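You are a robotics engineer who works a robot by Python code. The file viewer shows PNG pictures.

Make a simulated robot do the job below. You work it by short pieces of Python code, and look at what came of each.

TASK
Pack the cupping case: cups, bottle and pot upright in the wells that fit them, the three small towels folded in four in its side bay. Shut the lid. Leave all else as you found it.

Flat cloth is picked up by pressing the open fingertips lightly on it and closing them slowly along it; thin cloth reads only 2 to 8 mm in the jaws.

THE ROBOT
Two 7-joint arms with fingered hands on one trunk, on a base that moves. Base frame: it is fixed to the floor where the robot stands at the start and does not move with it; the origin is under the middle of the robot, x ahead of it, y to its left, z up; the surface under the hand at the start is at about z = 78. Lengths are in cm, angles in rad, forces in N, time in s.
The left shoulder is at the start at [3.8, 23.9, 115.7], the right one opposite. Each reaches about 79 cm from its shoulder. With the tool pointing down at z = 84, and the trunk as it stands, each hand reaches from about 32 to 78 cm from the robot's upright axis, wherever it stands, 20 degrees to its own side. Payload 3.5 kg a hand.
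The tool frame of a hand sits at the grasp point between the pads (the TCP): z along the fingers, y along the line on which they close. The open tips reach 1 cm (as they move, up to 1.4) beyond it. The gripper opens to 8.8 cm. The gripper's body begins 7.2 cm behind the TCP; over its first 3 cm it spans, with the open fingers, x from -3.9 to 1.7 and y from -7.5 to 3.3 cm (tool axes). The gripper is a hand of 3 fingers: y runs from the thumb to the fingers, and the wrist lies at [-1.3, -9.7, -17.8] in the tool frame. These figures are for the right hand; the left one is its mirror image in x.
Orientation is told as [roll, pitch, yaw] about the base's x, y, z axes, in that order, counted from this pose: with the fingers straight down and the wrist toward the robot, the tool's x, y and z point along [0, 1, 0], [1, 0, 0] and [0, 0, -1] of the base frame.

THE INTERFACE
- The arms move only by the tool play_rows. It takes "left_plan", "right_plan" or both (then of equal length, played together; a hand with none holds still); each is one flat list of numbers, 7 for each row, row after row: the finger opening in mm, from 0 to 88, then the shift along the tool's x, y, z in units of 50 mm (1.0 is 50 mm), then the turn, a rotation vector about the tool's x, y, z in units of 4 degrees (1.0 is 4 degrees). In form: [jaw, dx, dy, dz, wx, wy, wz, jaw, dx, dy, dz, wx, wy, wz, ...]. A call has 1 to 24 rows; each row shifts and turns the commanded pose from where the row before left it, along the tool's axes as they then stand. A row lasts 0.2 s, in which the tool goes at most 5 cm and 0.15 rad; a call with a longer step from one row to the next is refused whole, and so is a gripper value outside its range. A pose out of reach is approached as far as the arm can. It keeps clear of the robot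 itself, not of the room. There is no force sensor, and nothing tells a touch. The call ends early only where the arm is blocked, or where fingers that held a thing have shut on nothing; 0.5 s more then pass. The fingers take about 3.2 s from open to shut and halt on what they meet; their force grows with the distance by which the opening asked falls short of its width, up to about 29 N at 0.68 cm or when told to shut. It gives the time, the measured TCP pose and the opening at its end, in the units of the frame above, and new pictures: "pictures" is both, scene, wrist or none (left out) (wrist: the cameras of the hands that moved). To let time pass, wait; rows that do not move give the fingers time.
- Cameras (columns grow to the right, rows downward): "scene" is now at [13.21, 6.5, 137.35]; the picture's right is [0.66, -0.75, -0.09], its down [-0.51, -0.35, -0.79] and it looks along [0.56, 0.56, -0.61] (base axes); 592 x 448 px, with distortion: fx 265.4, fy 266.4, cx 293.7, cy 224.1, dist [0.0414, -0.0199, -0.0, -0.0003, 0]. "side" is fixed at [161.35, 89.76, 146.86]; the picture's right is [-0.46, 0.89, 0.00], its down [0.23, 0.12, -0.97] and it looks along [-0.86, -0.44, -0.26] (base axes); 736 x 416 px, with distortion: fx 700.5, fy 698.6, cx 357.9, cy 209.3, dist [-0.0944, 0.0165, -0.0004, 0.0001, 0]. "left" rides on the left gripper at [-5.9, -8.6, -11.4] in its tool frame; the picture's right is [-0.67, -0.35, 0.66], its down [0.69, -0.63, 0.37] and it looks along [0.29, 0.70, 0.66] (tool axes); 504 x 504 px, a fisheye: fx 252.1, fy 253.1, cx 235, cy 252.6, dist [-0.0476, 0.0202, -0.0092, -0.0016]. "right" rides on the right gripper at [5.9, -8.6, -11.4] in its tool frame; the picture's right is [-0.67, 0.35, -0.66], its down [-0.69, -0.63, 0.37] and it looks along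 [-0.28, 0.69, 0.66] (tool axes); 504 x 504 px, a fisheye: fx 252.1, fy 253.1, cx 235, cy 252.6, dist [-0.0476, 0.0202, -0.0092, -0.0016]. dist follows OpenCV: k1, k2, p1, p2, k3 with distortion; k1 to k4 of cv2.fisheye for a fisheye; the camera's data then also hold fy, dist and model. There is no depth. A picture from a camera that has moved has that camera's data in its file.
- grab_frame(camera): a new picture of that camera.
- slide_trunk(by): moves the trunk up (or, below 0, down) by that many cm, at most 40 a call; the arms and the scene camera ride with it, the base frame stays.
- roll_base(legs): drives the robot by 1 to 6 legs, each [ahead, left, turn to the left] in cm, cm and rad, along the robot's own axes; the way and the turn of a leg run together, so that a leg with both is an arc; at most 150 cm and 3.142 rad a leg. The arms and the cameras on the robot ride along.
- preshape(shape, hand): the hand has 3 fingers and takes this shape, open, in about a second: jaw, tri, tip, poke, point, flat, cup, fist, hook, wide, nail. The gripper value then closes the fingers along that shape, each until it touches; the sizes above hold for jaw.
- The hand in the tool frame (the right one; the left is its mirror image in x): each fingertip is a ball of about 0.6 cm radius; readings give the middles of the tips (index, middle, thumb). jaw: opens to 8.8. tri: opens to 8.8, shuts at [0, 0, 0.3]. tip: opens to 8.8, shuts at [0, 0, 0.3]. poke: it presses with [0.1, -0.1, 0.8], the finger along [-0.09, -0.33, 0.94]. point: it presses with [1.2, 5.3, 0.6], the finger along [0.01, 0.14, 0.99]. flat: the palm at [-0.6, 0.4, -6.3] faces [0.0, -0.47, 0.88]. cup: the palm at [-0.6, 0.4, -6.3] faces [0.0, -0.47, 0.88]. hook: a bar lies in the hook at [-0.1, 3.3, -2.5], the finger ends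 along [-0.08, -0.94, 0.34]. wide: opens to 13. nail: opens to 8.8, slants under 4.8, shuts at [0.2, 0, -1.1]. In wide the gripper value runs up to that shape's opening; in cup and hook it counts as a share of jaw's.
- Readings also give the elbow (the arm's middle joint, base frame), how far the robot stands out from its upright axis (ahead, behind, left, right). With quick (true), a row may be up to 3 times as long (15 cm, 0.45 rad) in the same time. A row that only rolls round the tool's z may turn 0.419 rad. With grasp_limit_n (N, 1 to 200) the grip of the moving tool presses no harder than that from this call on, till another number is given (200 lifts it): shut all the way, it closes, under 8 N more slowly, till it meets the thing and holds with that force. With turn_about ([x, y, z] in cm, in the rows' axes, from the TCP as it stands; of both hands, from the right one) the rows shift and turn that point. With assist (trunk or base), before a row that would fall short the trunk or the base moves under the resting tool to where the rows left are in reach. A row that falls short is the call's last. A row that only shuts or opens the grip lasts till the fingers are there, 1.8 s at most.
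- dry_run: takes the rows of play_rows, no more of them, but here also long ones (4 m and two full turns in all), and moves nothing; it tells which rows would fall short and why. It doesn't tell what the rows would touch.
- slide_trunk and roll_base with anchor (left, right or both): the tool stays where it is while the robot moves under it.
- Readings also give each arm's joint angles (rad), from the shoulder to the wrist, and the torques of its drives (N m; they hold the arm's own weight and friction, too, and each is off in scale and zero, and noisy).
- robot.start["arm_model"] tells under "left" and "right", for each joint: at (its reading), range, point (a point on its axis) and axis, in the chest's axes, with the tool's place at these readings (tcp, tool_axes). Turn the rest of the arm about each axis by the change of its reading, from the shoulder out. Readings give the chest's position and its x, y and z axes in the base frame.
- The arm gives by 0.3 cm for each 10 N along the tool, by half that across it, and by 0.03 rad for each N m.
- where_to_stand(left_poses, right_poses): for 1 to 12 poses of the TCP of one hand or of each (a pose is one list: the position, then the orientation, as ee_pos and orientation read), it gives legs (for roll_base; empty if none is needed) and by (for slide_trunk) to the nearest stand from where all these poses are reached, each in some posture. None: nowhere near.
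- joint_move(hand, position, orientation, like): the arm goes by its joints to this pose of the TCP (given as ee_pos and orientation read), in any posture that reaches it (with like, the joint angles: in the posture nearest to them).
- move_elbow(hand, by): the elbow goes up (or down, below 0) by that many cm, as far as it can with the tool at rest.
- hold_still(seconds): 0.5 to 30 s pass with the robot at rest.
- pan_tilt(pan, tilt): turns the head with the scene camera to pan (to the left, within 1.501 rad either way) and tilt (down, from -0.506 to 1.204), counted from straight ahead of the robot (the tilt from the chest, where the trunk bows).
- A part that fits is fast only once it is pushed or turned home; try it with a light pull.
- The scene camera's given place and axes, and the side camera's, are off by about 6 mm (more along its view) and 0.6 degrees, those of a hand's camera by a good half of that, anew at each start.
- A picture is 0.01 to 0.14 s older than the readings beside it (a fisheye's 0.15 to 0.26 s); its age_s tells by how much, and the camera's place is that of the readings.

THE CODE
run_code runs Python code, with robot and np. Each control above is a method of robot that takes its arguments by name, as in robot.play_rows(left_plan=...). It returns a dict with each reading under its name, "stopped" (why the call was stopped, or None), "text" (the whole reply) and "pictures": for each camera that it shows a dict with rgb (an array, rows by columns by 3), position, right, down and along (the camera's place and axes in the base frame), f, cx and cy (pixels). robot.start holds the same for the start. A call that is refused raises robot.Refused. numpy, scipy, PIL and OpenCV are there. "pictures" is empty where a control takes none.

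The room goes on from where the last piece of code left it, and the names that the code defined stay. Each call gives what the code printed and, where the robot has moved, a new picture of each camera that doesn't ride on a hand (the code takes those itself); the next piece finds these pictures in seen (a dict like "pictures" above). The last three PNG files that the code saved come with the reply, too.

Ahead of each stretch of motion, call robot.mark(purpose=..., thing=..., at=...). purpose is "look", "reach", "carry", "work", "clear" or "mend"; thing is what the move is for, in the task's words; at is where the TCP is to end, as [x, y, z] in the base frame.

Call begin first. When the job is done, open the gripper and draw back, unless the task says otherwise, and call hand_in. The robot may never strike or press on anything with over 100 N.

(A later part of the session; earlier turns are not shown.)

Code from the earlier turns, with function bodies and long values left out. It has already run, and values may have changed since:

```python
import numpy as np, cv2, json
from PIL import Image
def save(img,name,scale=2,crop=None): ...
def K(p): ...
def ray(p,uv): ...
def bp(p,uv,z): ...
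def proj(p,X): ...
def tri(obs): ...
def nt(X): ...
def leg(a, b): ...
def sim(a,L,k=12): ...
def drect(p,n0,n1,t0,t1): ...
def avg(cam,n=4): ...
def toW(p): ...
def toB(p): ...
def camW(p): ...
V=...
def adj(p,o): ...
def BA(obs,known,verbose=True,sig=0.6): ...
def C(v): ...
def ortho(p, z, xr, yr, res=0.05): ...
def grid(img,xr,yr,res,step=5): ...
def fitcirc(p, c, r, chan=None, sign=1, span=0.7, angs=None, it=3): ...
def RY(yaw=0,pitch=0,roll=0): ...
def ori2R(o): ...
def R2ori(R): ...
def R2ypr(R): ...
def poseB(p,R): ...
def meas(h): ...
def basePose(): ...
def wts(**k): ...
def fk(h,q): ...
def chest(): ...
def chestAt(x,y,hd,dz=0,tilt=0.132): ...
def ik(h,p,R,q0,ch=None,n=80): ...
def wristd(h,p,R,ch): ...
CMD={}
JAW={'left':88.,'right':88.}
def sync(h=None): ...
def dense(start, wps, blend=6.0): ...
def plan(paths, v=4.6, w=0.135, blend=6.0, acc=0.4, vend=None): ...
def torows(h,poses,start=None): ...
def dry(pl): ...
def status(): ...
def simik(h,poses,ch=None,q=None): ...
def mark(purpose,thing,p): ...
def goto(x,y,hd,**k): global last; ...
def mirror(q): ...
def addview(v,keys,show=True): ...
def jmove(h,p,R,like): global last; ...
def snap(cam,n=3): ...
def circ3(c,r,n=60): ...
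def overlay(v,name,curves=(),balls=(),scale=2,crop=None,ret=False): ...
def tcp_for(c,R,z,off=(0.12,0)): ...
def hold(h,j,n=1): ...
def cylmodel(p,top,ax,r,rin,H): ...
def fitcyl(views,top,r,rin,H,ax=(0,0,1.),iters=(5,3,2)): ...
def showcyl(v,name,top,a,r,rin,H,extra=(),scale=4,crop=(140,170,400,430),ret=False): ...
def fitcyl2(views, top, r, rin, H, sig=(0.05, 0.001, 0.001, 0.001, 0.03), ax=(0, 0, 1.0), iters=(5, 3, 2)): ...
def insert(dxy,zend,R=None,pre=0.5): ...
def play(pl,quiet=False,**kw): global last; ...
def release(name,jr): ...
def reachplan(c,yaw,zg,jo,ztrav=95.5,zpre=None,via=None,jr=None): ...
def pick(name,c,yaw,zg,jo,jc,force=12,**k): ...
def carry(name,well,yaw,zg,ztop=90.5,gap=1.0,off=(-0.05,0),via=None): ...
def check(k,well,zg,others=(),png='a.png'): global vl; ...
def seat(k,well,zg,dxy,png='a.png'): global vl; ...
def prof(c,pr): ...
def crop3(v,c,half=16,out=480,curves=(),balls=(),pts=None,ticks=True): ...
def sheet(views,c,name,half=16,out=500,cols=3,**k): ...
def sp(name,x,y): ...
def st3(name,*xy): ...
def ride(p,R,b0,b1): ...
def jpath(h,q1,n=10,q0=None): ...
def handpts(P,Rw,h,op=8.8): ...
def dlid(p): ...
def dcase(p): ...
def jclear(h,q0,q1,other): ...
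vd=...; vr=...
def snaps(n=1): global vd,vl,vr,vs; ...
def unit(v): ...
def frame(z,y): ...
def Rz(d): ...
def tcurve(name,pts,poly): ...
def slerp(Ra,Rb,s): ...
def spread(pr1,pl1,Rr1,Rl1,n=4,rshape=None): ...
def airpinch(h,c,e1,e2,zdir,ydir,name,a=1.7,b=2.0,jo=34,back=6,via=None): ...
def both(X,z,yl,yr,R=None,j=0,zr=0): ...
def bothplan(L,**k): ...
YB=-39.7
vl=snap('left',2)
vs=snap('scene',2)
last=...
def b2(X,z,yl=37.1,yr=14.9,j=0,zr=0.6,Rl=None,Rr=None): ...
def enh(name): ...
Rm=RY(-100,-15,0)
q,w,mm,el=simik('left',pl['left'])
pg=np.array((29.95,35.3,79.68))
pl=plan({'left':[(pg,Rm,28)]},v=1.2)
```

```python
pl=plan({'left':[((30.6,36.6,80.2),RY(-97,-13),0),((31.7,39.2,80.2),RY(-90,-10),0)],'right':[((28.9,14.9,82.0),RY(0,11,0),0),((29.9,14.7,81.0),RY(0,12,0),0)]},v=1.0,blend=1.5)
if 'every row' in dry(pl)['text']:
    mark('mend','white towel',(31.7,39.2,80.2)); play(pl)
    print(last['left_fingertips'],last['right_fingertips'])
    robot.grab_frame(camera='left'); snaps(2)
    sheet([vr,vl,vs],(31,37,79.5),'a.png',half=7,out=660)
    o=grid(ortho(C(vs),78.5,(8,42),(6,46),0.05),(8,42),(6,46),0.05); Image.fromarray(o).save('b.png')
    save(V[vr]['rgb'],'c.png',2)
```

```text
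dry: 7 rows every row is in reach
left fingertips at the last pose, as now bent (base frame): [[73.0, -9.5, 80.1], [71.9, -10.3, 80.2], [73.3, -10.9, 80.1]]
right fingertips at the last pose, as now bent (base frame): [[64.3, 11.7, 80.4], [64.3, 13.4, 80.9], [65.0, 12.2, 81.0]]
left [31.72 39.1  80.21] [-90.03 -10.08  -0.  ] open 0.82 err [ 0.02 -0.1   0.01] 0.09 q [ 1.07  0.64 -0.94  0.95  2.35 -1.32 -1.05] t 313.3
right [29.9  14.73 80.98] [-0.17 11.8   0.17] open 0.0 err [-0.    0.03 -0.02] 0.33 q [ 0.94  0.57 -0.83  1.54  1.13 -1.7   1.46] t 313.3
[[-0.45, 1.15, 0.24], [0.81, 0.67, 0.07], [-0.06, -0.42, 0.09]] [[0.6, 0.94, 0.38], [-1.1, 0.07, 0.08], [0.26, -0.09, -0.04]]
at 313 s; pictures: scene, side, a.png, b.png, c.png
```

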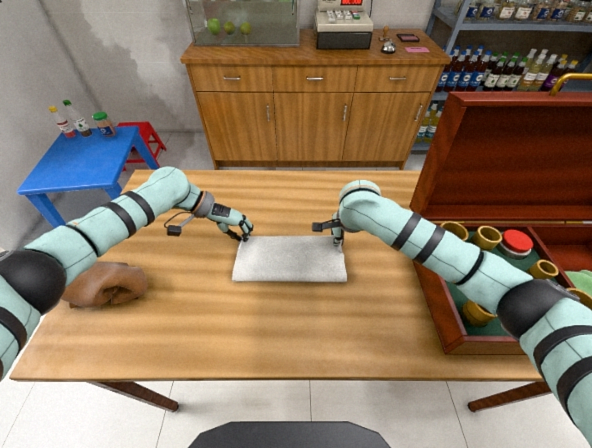

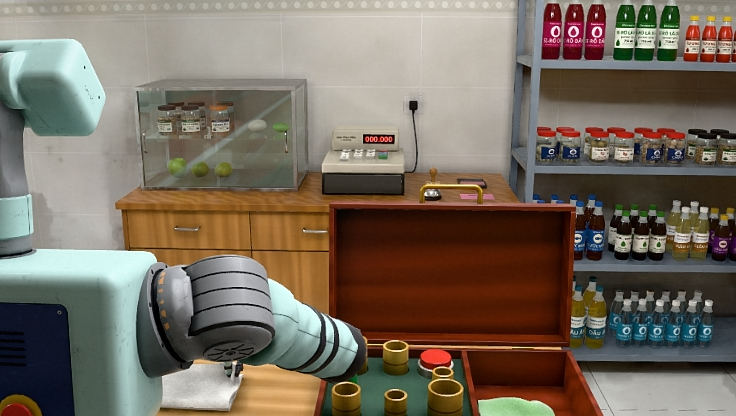

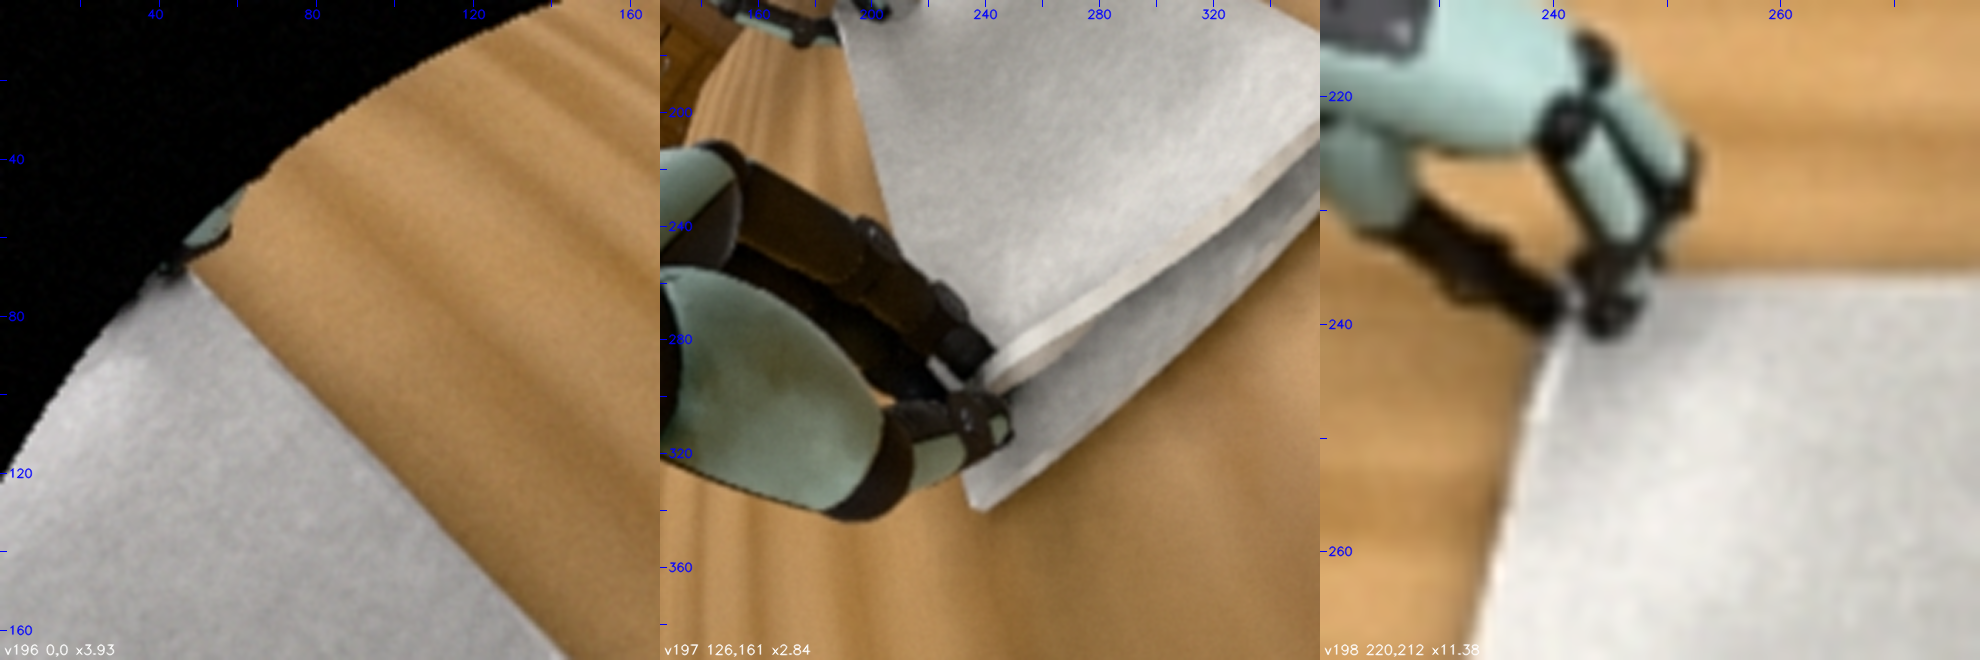

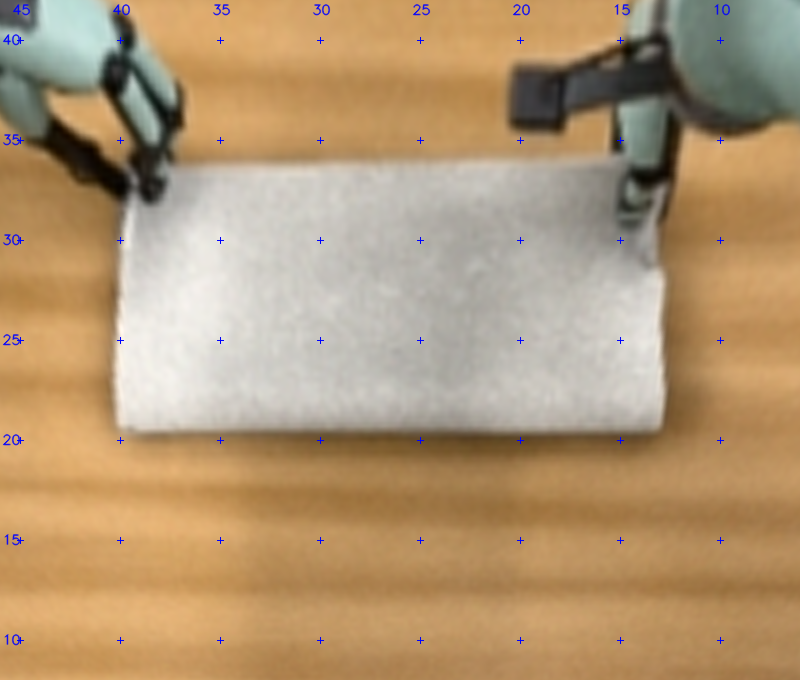

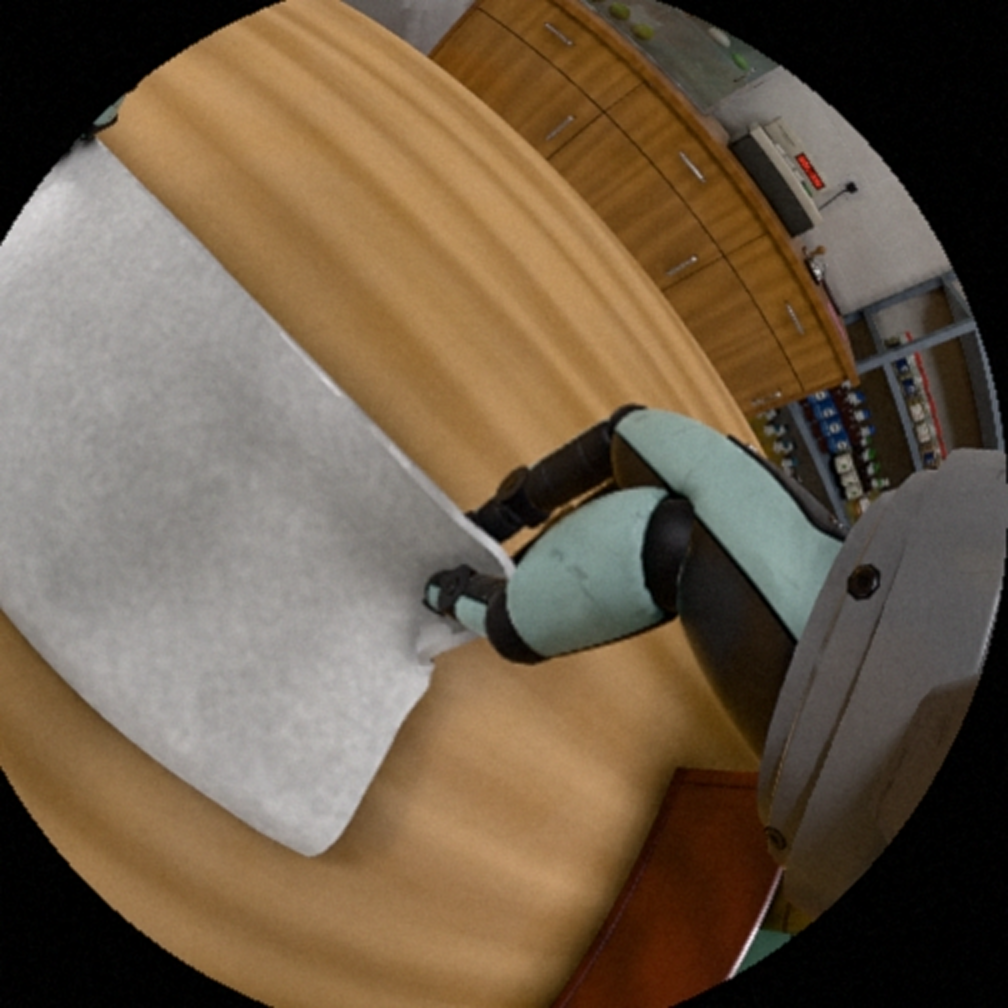

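```python
pl=plan({'left':[((31.7,39.6,81.0),RY(-90,-10),16),((31.0,39.6,82.3),RY(-90,-9),28),((27.3,38.6,82.2),RY(-90,-6),40)],
         'right':[((31.2,14.7,81.3),RY(0,10,0),16),((32.6,14.7,82.6),RY(0,6,0),28),((26,1,96),RY(45,0,0),44)]},v=[1.5,2,4.5],blend=2.0)
if 'every row' in dry(pl)['text']:
    mark('clear','white towel',(27.3,38.6,82.2)); play(pl)
    robot.grab_frame(camera='left'); snaps(3)
    sheet([vr,vl,vs],(27,26,79.5),'a.png',half=16,out=660)
    o=grid(ortho(C(vs),78.9,(12,42),(6,46),0.04),(12,42),(6,46),0.04); Image.fromarray(o).save('b.png')
```

```text
dry: 13 rows every row is in reach
left fingertips at the last pose, as now bent (base frame): [[76.8, -7.1, 82.0], [75.7, -8.0, 82.1], [77.0, -8.6, 82.0]]
right fingertips at the last pose, as now bent (base frame): [[63.2, 25.5, 95.6], [61.9, 26.9, 95.9], [63.3, 26.6, 96.0]]
left [27.33 38.47 82.23] [-89.8   -6.3   -0.11] open 3.94 err [ 0.03 -0.13  0.03] 0.38 q [ 1.05  0.81 -1.02  1.33  2.23 -1.18 -0.83] t 316.5
right [26.03  0.99 96.02] [45.09 -0.11 -0.11] open 4.17 err [ 0.03 -0.01  0.02] 0.18 q [ 0.78  1.18 -0.47  1.88  1.79 -1.36  0.31] t 316.5
at 317 s; pictures: scene, side, a.png, b.png
```

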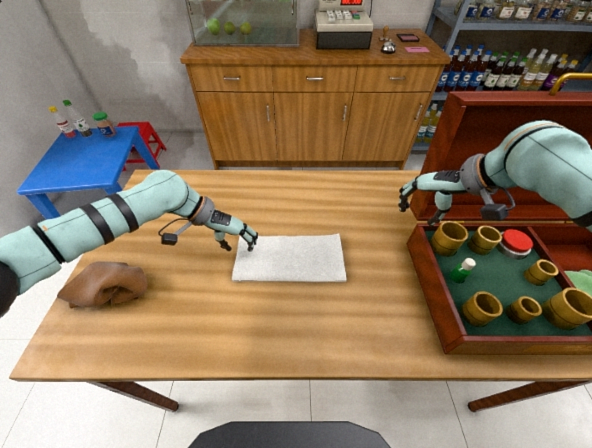

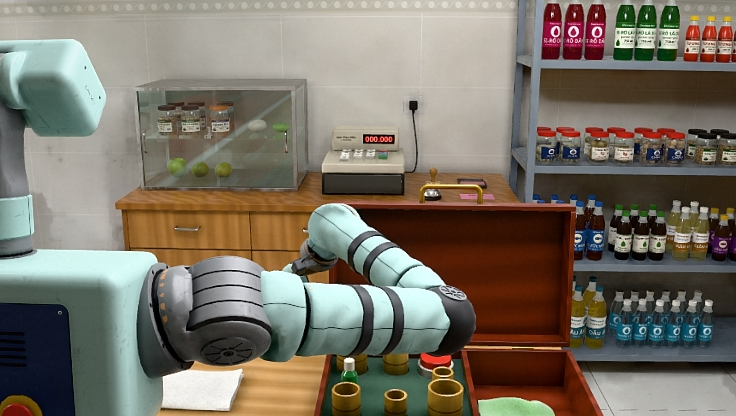

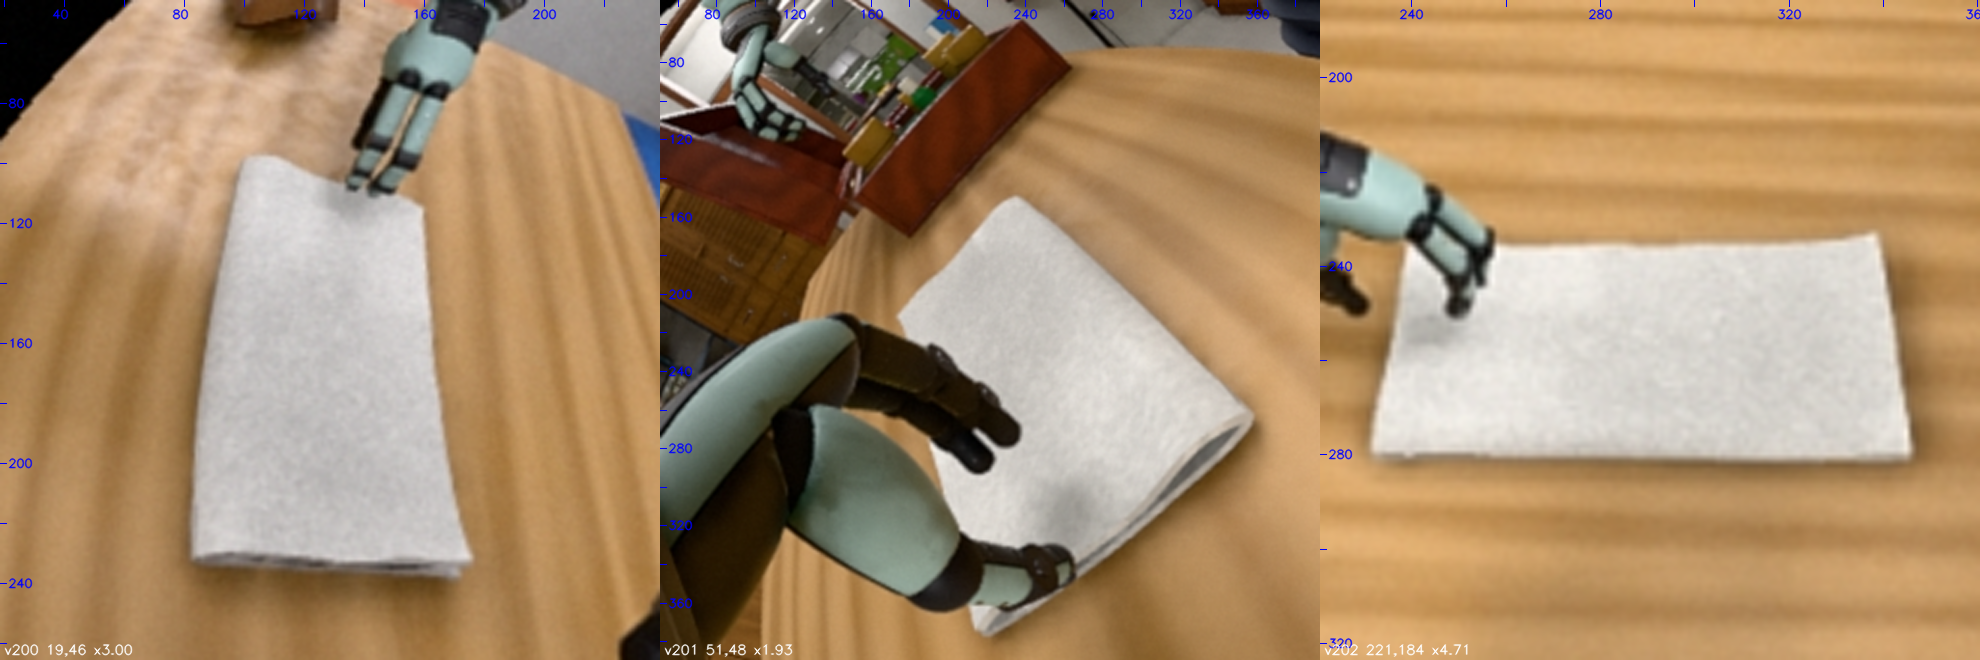

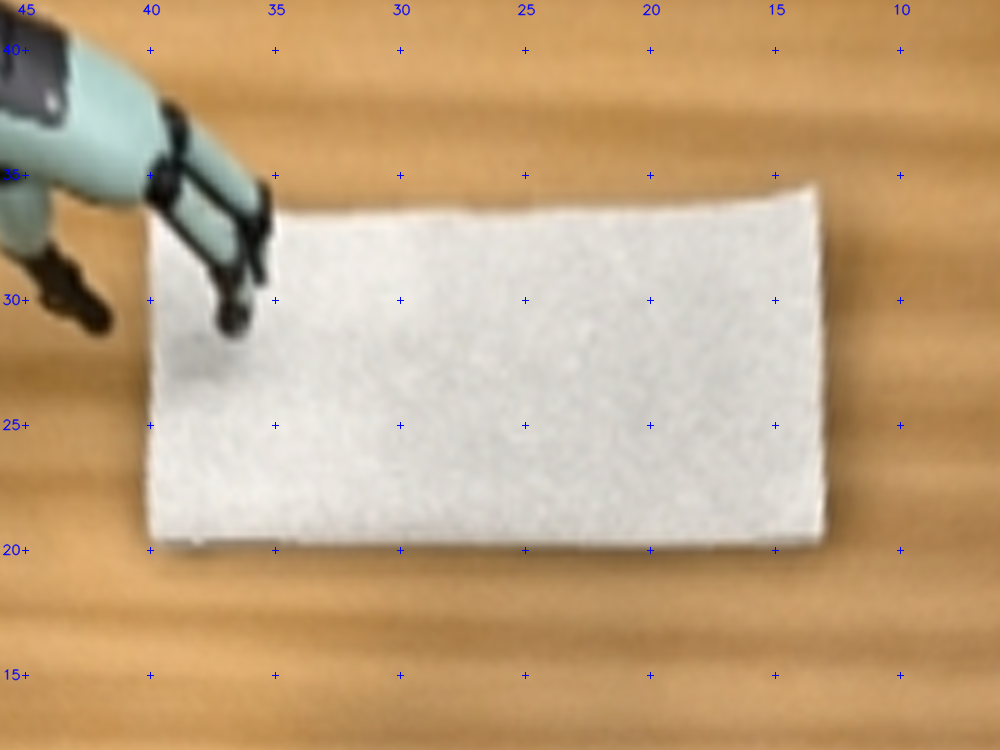

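```python
pg=np.array((27.1,26.5,79.0)); Rg=RY(90,0,0)
test={'right':[((27.1,22,88),RY(80),54),(pg,Rg,54),((27.1,26.5,95),Rg,0),((24,10,104.5),RY(35),0),((19,-25,105),RY(0),0),((16,YB,104),RY(-3,0,-5),0),((16,YB,93),RY(-3,0,-5),0),((27.5,YB,82),RY(-2,3,-3),0)]}
pl=plan(test); r=dry(pl)
q,w,mm,el=simik('right',pl['right']); print(q,w,mm,el)
sheet([vs,vr],(20,67,80),'a.png',half=11,out=800,cols=2)
```

```text
dry: 42 rows every row is in reach
right fingertips at the last pose, as now bent (base frame): [[42.9, 61.8, 81.5], [42.4, 63.1, 81.5], [47.8, 64.4, 81.8]]
[ 0.85  1.27 -1.03  0.63  2.31 -0.81 -0.49] 0.04681478268702512 [1.57 0.39 1.48 0.4  0.31 1.28 2.03] [ -3.54 -23.96 109.42]
at 317 s; pictures: scene, side, a.png
```

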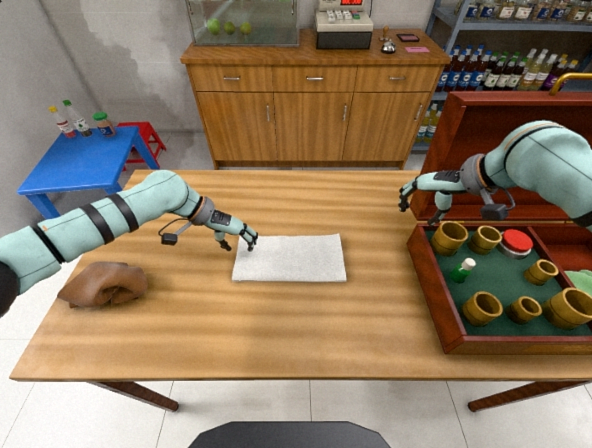

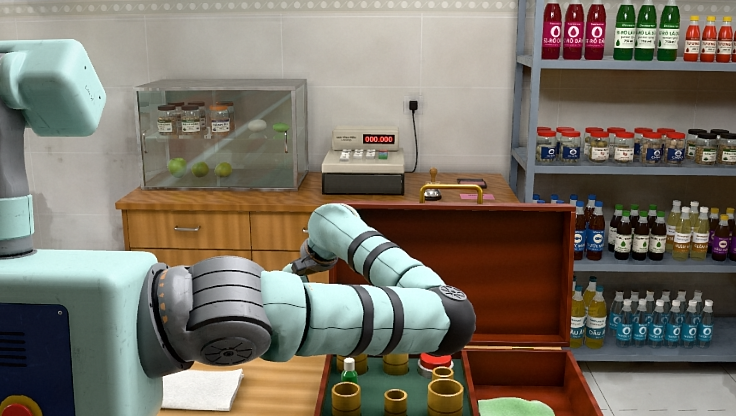

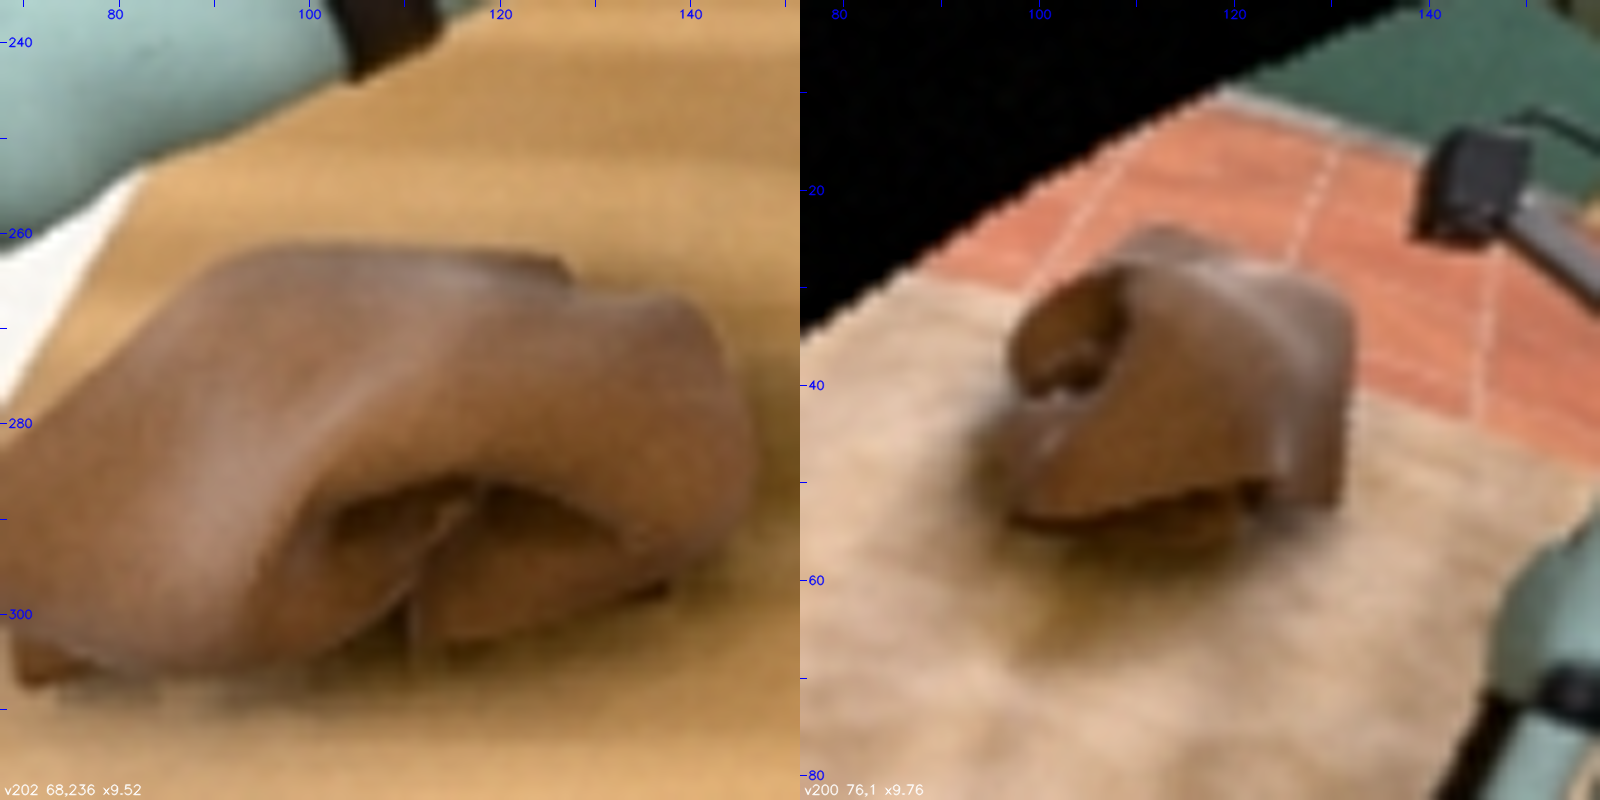

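```python
pl=plan({'right':[((27.1,17,91),RY(72),52),((27.1,26.5,82.5),Rg,54),(pg,Rg,54)],
         'left':[((28,47,89),RY(-55,0),38),((27.5,61,90.5),RY(-8,14),36),((27.3,63,90.0),RY(0,16),36)]},v=[4.5,4.0,1.6],blend=4)
if 'every row' in dry(pl)['text']:
    mark('reach','white towel',pg); play(pl)
    print(last['right_fingertips'])
    p,R=CMD['right']
    play({'right':[(p+[0,0,0.0001*(i%2+1)],R,j) for i,j in enumerate(np.arange(54-4.5,0,-4.5))]+[(p,R,0)]},grasp_limit_n=15)
    print(last['right_fingertips'])
    robot.grab_frame(camera='left'); snaps(2)
    sheet([vr,vs,vd],(27,26,79.5),'a.png',half=14,out=660)
    sheet([vl,vs],(22,66,80),'b.png',half=9,out=800,cols=2)
```

```text
dry: 17 rows every row is in reach
left fingertips at the last pose, as now bent (base frame): [[84.2, -31.2, 88.9], [84.9, -32.5, 88.8], [89.1, -29.6, 90.5]]
right fingertips at the last pose, as now bent (base frame): [[73.7, 0.5, 78.7], [72.4, -0.1, 78.6], [70.9, 5.3, 78.7]]
right [27.13 26.63 79.44] [89.78 -0.17  0.  ] open 5.3 err [0.03 0.13 0.44] 0.28 q [ 1.01  0.36 -0.8   1.17  1.72 -1.35 -0.51] t 320.5
left [27.26 62.98 89.93] [ 0.11 16.1  -0.11] open 3.63 err [-0.04 -0.02 -0.07] 0.21 q [ 1.23  1.4  -1.28  1.65  1.71 -1.17  0.93] t 320.5
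[[0.49, 3.21, 0.32], [-0.92, 3.16, 0.3], [-0.13, -3.41, 0.21]]
right [27.11 26.76 79.46] [89.78 -0.29  0.  ] open 1.83 err [0.01 0.26 0.46] 0.36 q [ 1.01  0.36 -0.8   1.17  1.72 -1.35 -0.51] t 324.1
[[0.49, 1.4, 0.26], [-1.01, 1.37, 0.19], [0.0, -0.83, 0.07]]
at 324 s; pictures: scene, side, a.png, b.png
```

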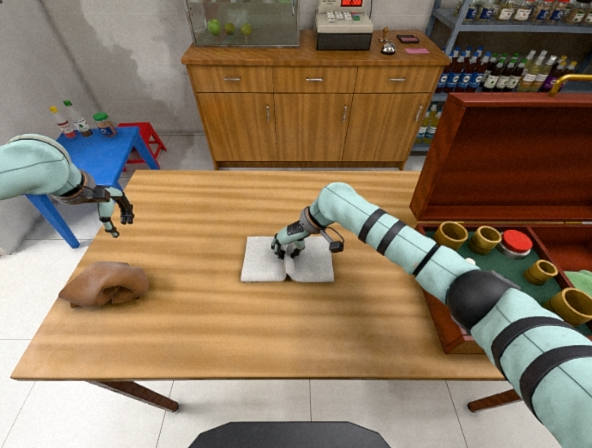

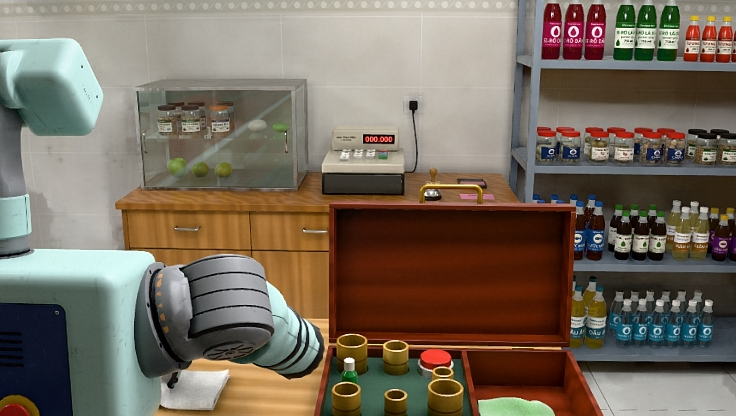

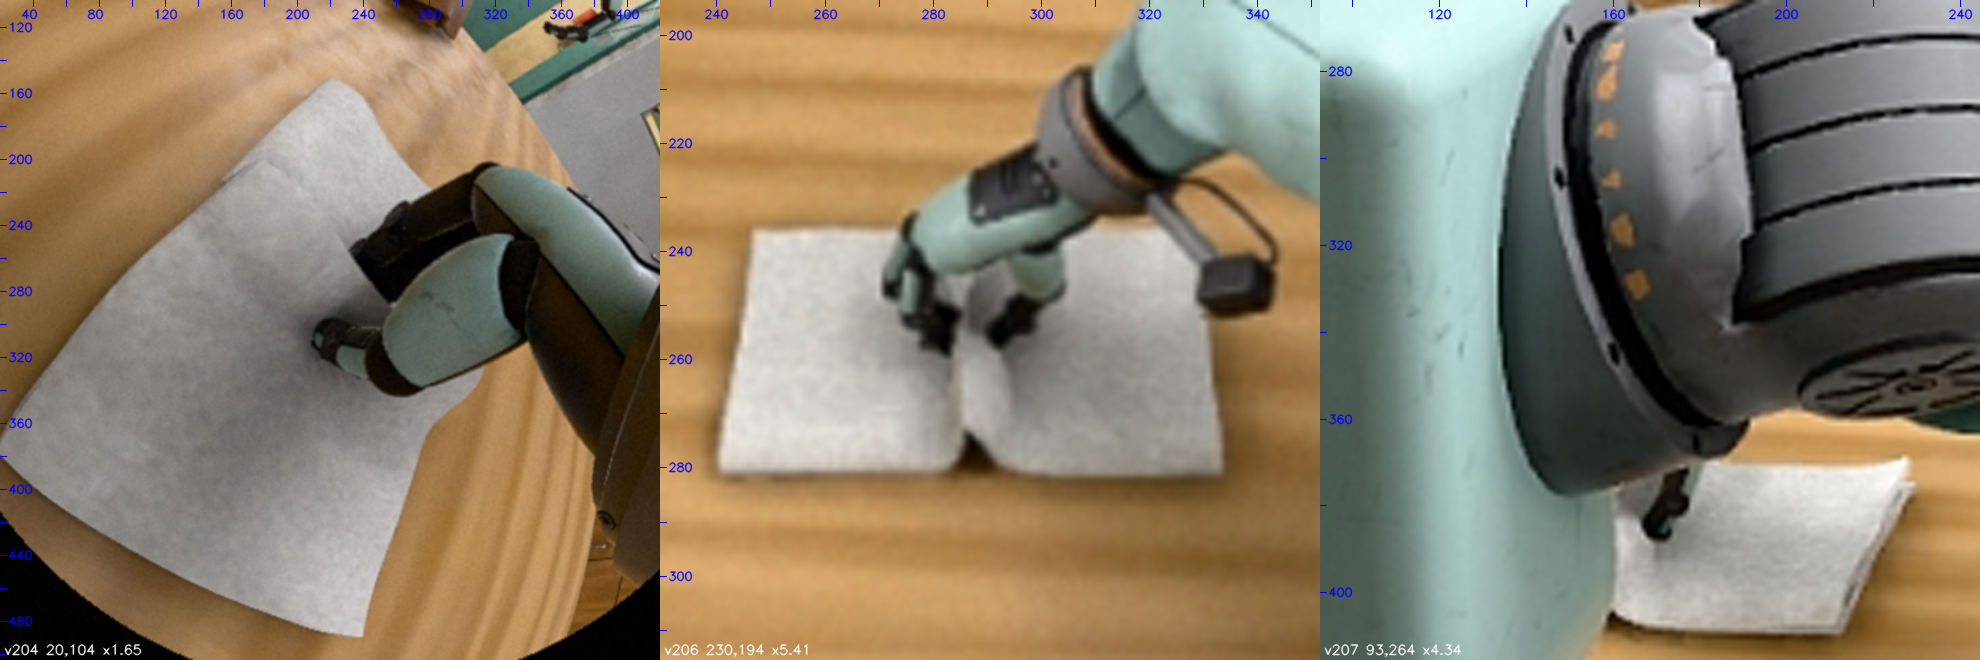

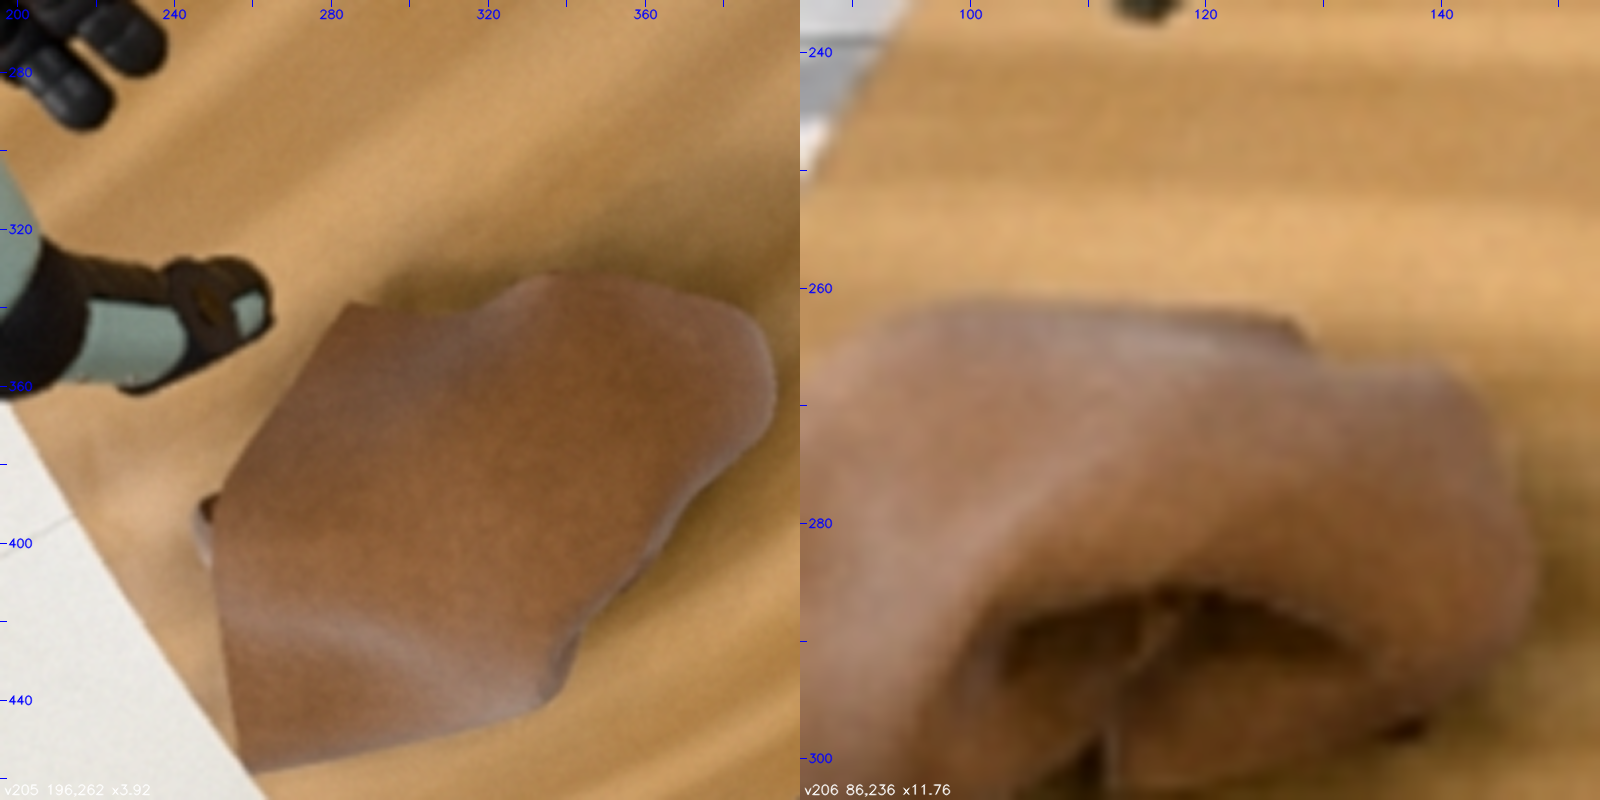

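```python
pl=plan({'right':[((27.1,26.6,91.5),RY(90),0),((25.5,22,99.5),RY(68),0)]},v=[2.4,3.0],blend=4,acc=0.3)
if 'every row' in dry(pl)['text']:
    mark('work','white towel',(25.5,22,99.5)); play(pl)
    print(last['right_fingertips'])
    robot.grab_frame(camera='right'); snaps(1)
    sheet([vr,vs,vl],(25.5,22,94),'a.png',half=11,out=660)
```

```text
dry: 11 rows every row is in reach
right fingertips at the last pose, as now bent (base frame): [[72.4, 6.2, 99.2], [70.9, 6.1, 99.3], [71.8, 8.3, 99.5]]
right [25.54 21.96 99.53] [68.01  0.23  0.11] open 1.48 err [ 0.04 -0.04  0.03] 0.26 q [ 1.21  0.74 -0.74  1.75  1.81 -1.53  0.37] t 327.4
[[0.7, 1.23, 0.26], [-0.92, 1.28, 0.11], [-0.16, -0.69, 0.04]]
at 328 s; pictures: scene, side, a.png
```

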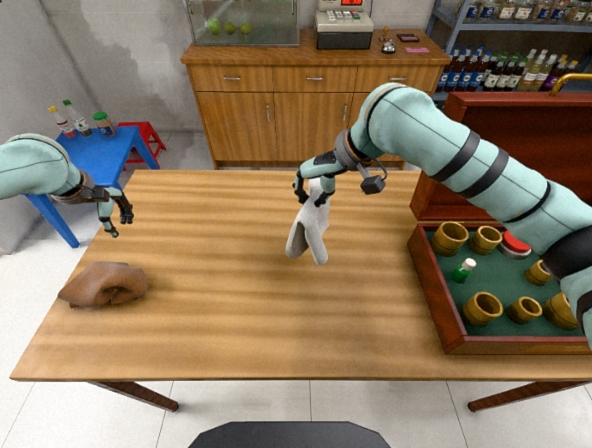

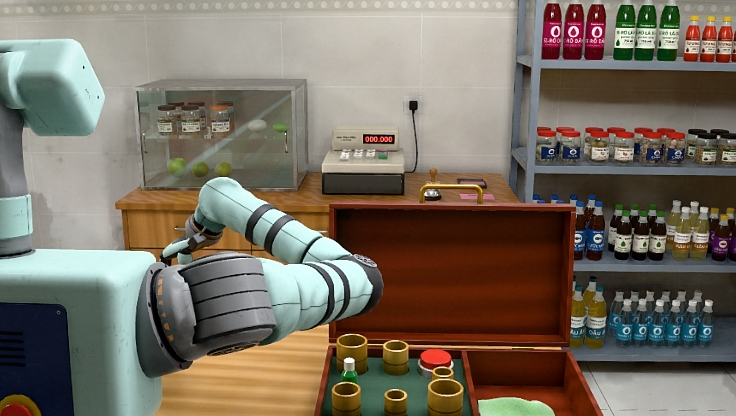

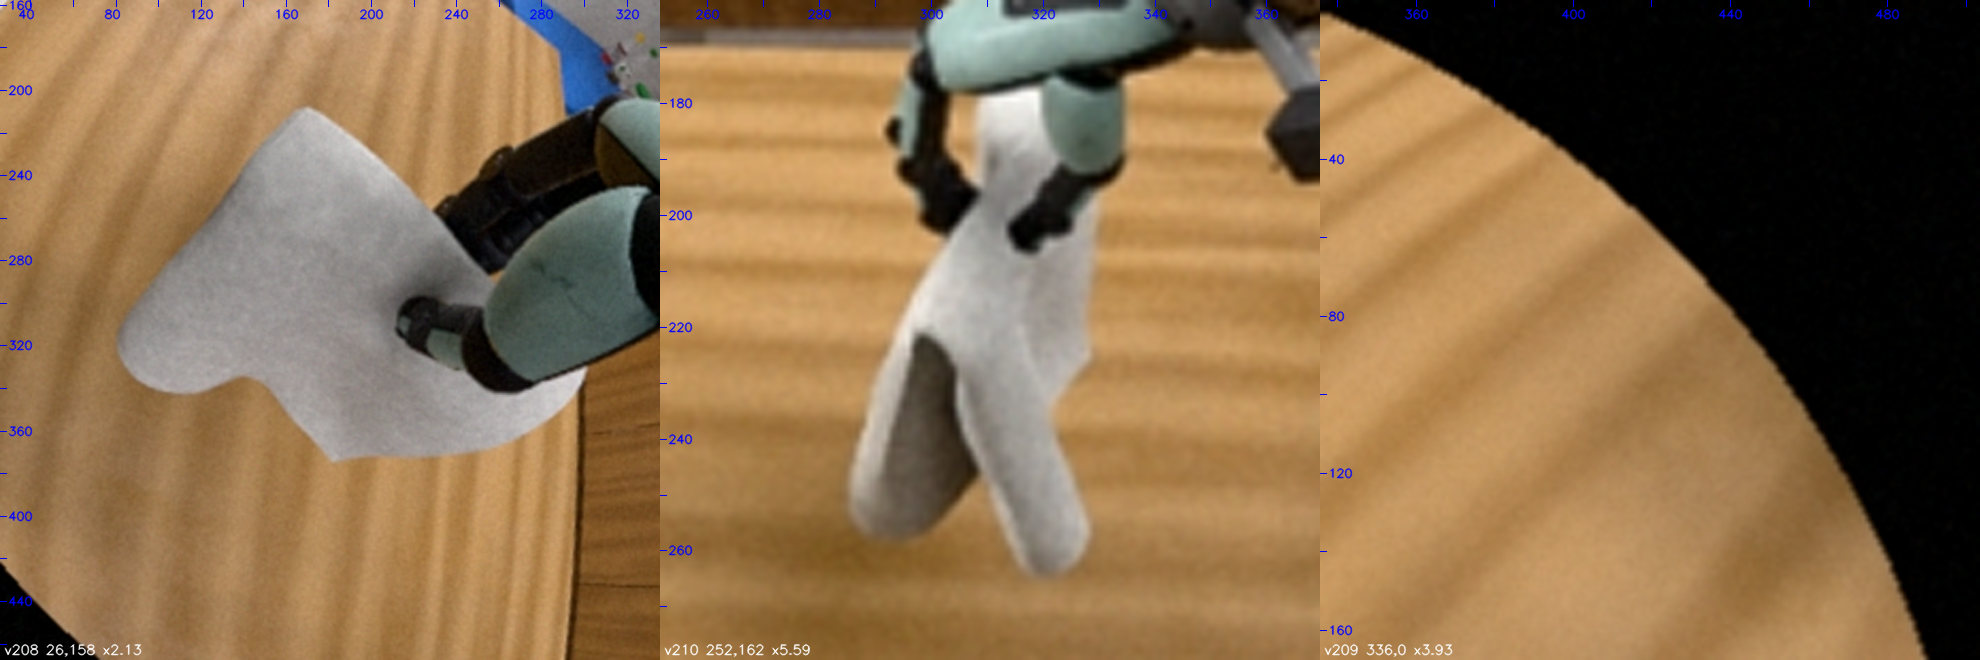

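```python
snaps(2)
sheet([vr,vs],(25.5,22,94),'a.png',half=11,out=800,cols=2)
p,R=meas('right'); print(p)
```

```text
[25.54 21.96 99.53]
at 328 s; pictures: a.png
```

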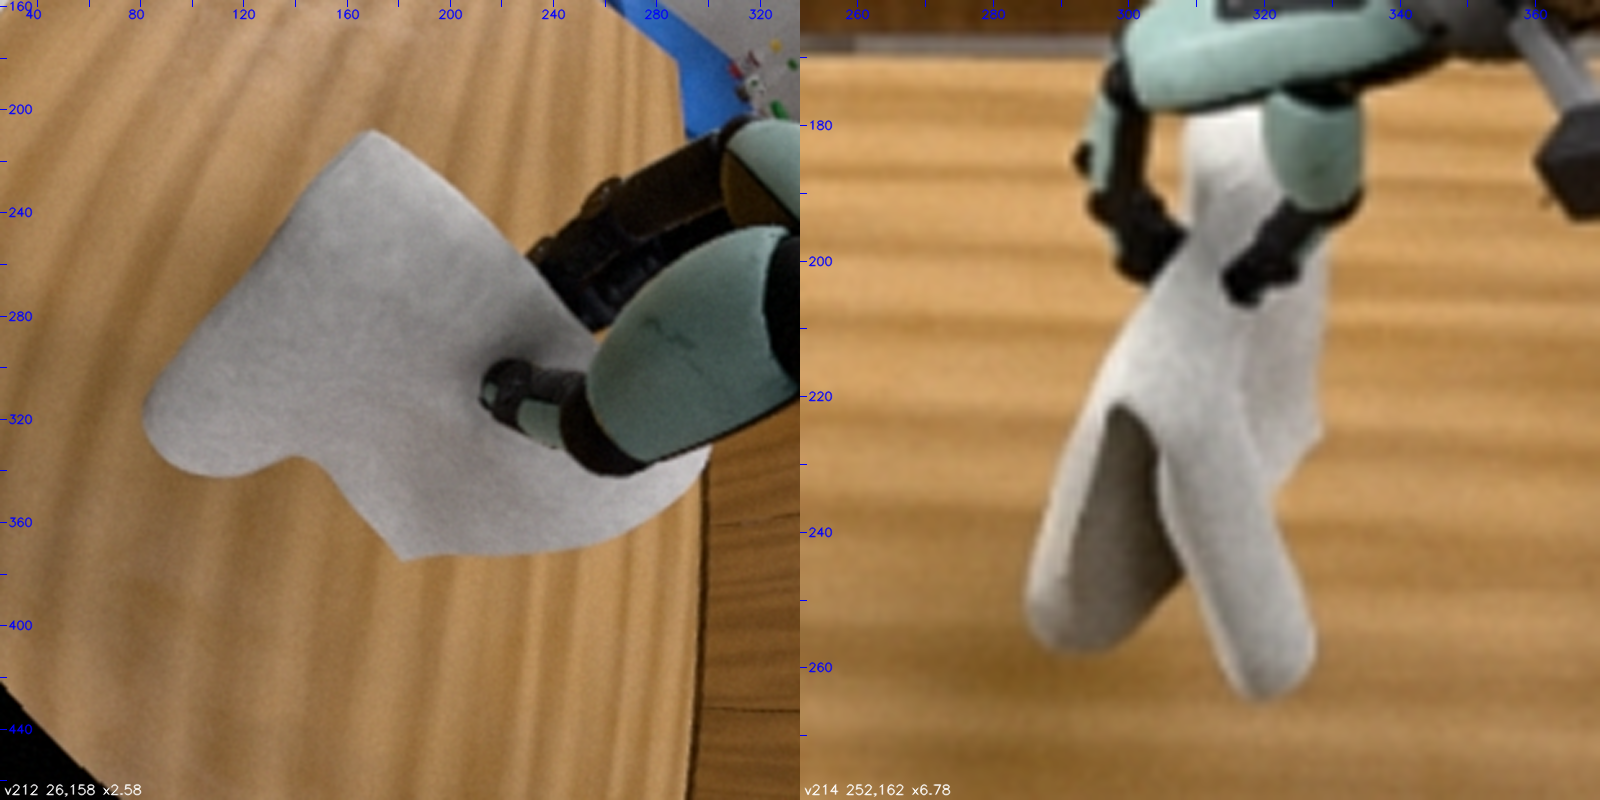

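```python
for nm,a,b in [('near bottom',(150,445),(1275,690)),('far bottom',(404,560),(1322,432)),('fold near',(370,131),(1122,398))]:
    X=st3('a.png',a,b); print(nm,R.T@(X-p))
```

```text
[19.3  19.46 87.87] [0.3, 0.3]
near bottom [ 4.82 -4.61 11.69]
[29.46 17.56 88.22] [0.03, 0.03]
far bottom [-5.31 -2.57 11.31]
[ 20.04  24.7  100.82] [0.12, 0.12]
fold near [ 6.13  0.48 -1.28]
at 328 s; pictures: none, as the robot has not moved
```

```python
Rb=RY(-2,-22,-2)
carry=[((22,5,105),RY(30),0),((20,-24,105.5),RY(3,-10),0),((20,YB,104.5),Rb,0),((21.5,YB,98.5),Rb,0)]
lay=[((23,YB,94.5),Rb,0),((26.5,YB,93.3),Rb,0),((26.5,YB,90.8),Rb,0),((23.8,YB,88.3),RY(-2,-20,-2),0),((19.7,YB,84.3),RY(-2,-12,-2),0)]
pl=plan({'right':carry+lay}); r=dry(pl); q,w,mm,el=simik('right',pl['right']); print(q,w,mm,el)
pl=plan({'right':carry},v=[4.2,4.2,3,2],blend=6,acc=0.3)
if 'every row' in r['text']:
    mark('carry','white towel',(19.7,YB,84.3)); play(pl)
    robot.grab_frame(camera='right'); snaps(2)
    sheet([vr,vs,vd],(20,YB,87),'a.png',half=16,out=660)
    o=grid(ortho(C(vr),81.3,(2,36),(-54,-26),0.04),(2,36),(-54,-26),0.04); Image.fromarray(o).save('b.png')
```

```text
dry: 22 rows every row is in reach
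right fingertips at the last pose, as now bent (base frame): [[51.4, 65.4, 84.3], [50.8, 66.8, 84.4], [52.9, 66.7, 84.2]]
[ 0.14  1.59 -0.59  1.22  2.76 -0.34 -1.  ] 1.7047077423936638 [0.82 0.36 0.02 0.35 0.02 1.34 1.96] [-15.7  -28.31 113.87]
right [ 21.49 -39.83  98.55] [ -1.89 -21.89  -2.01] open 1.01 err [-0.01 -0.13  0.05] 0.15 q [ 0.1   1.05  0.67  1.38  1.64 -1.23 -0.15] t 334.0
at 334 s; pictures: scene, side, a.png, b.png
```

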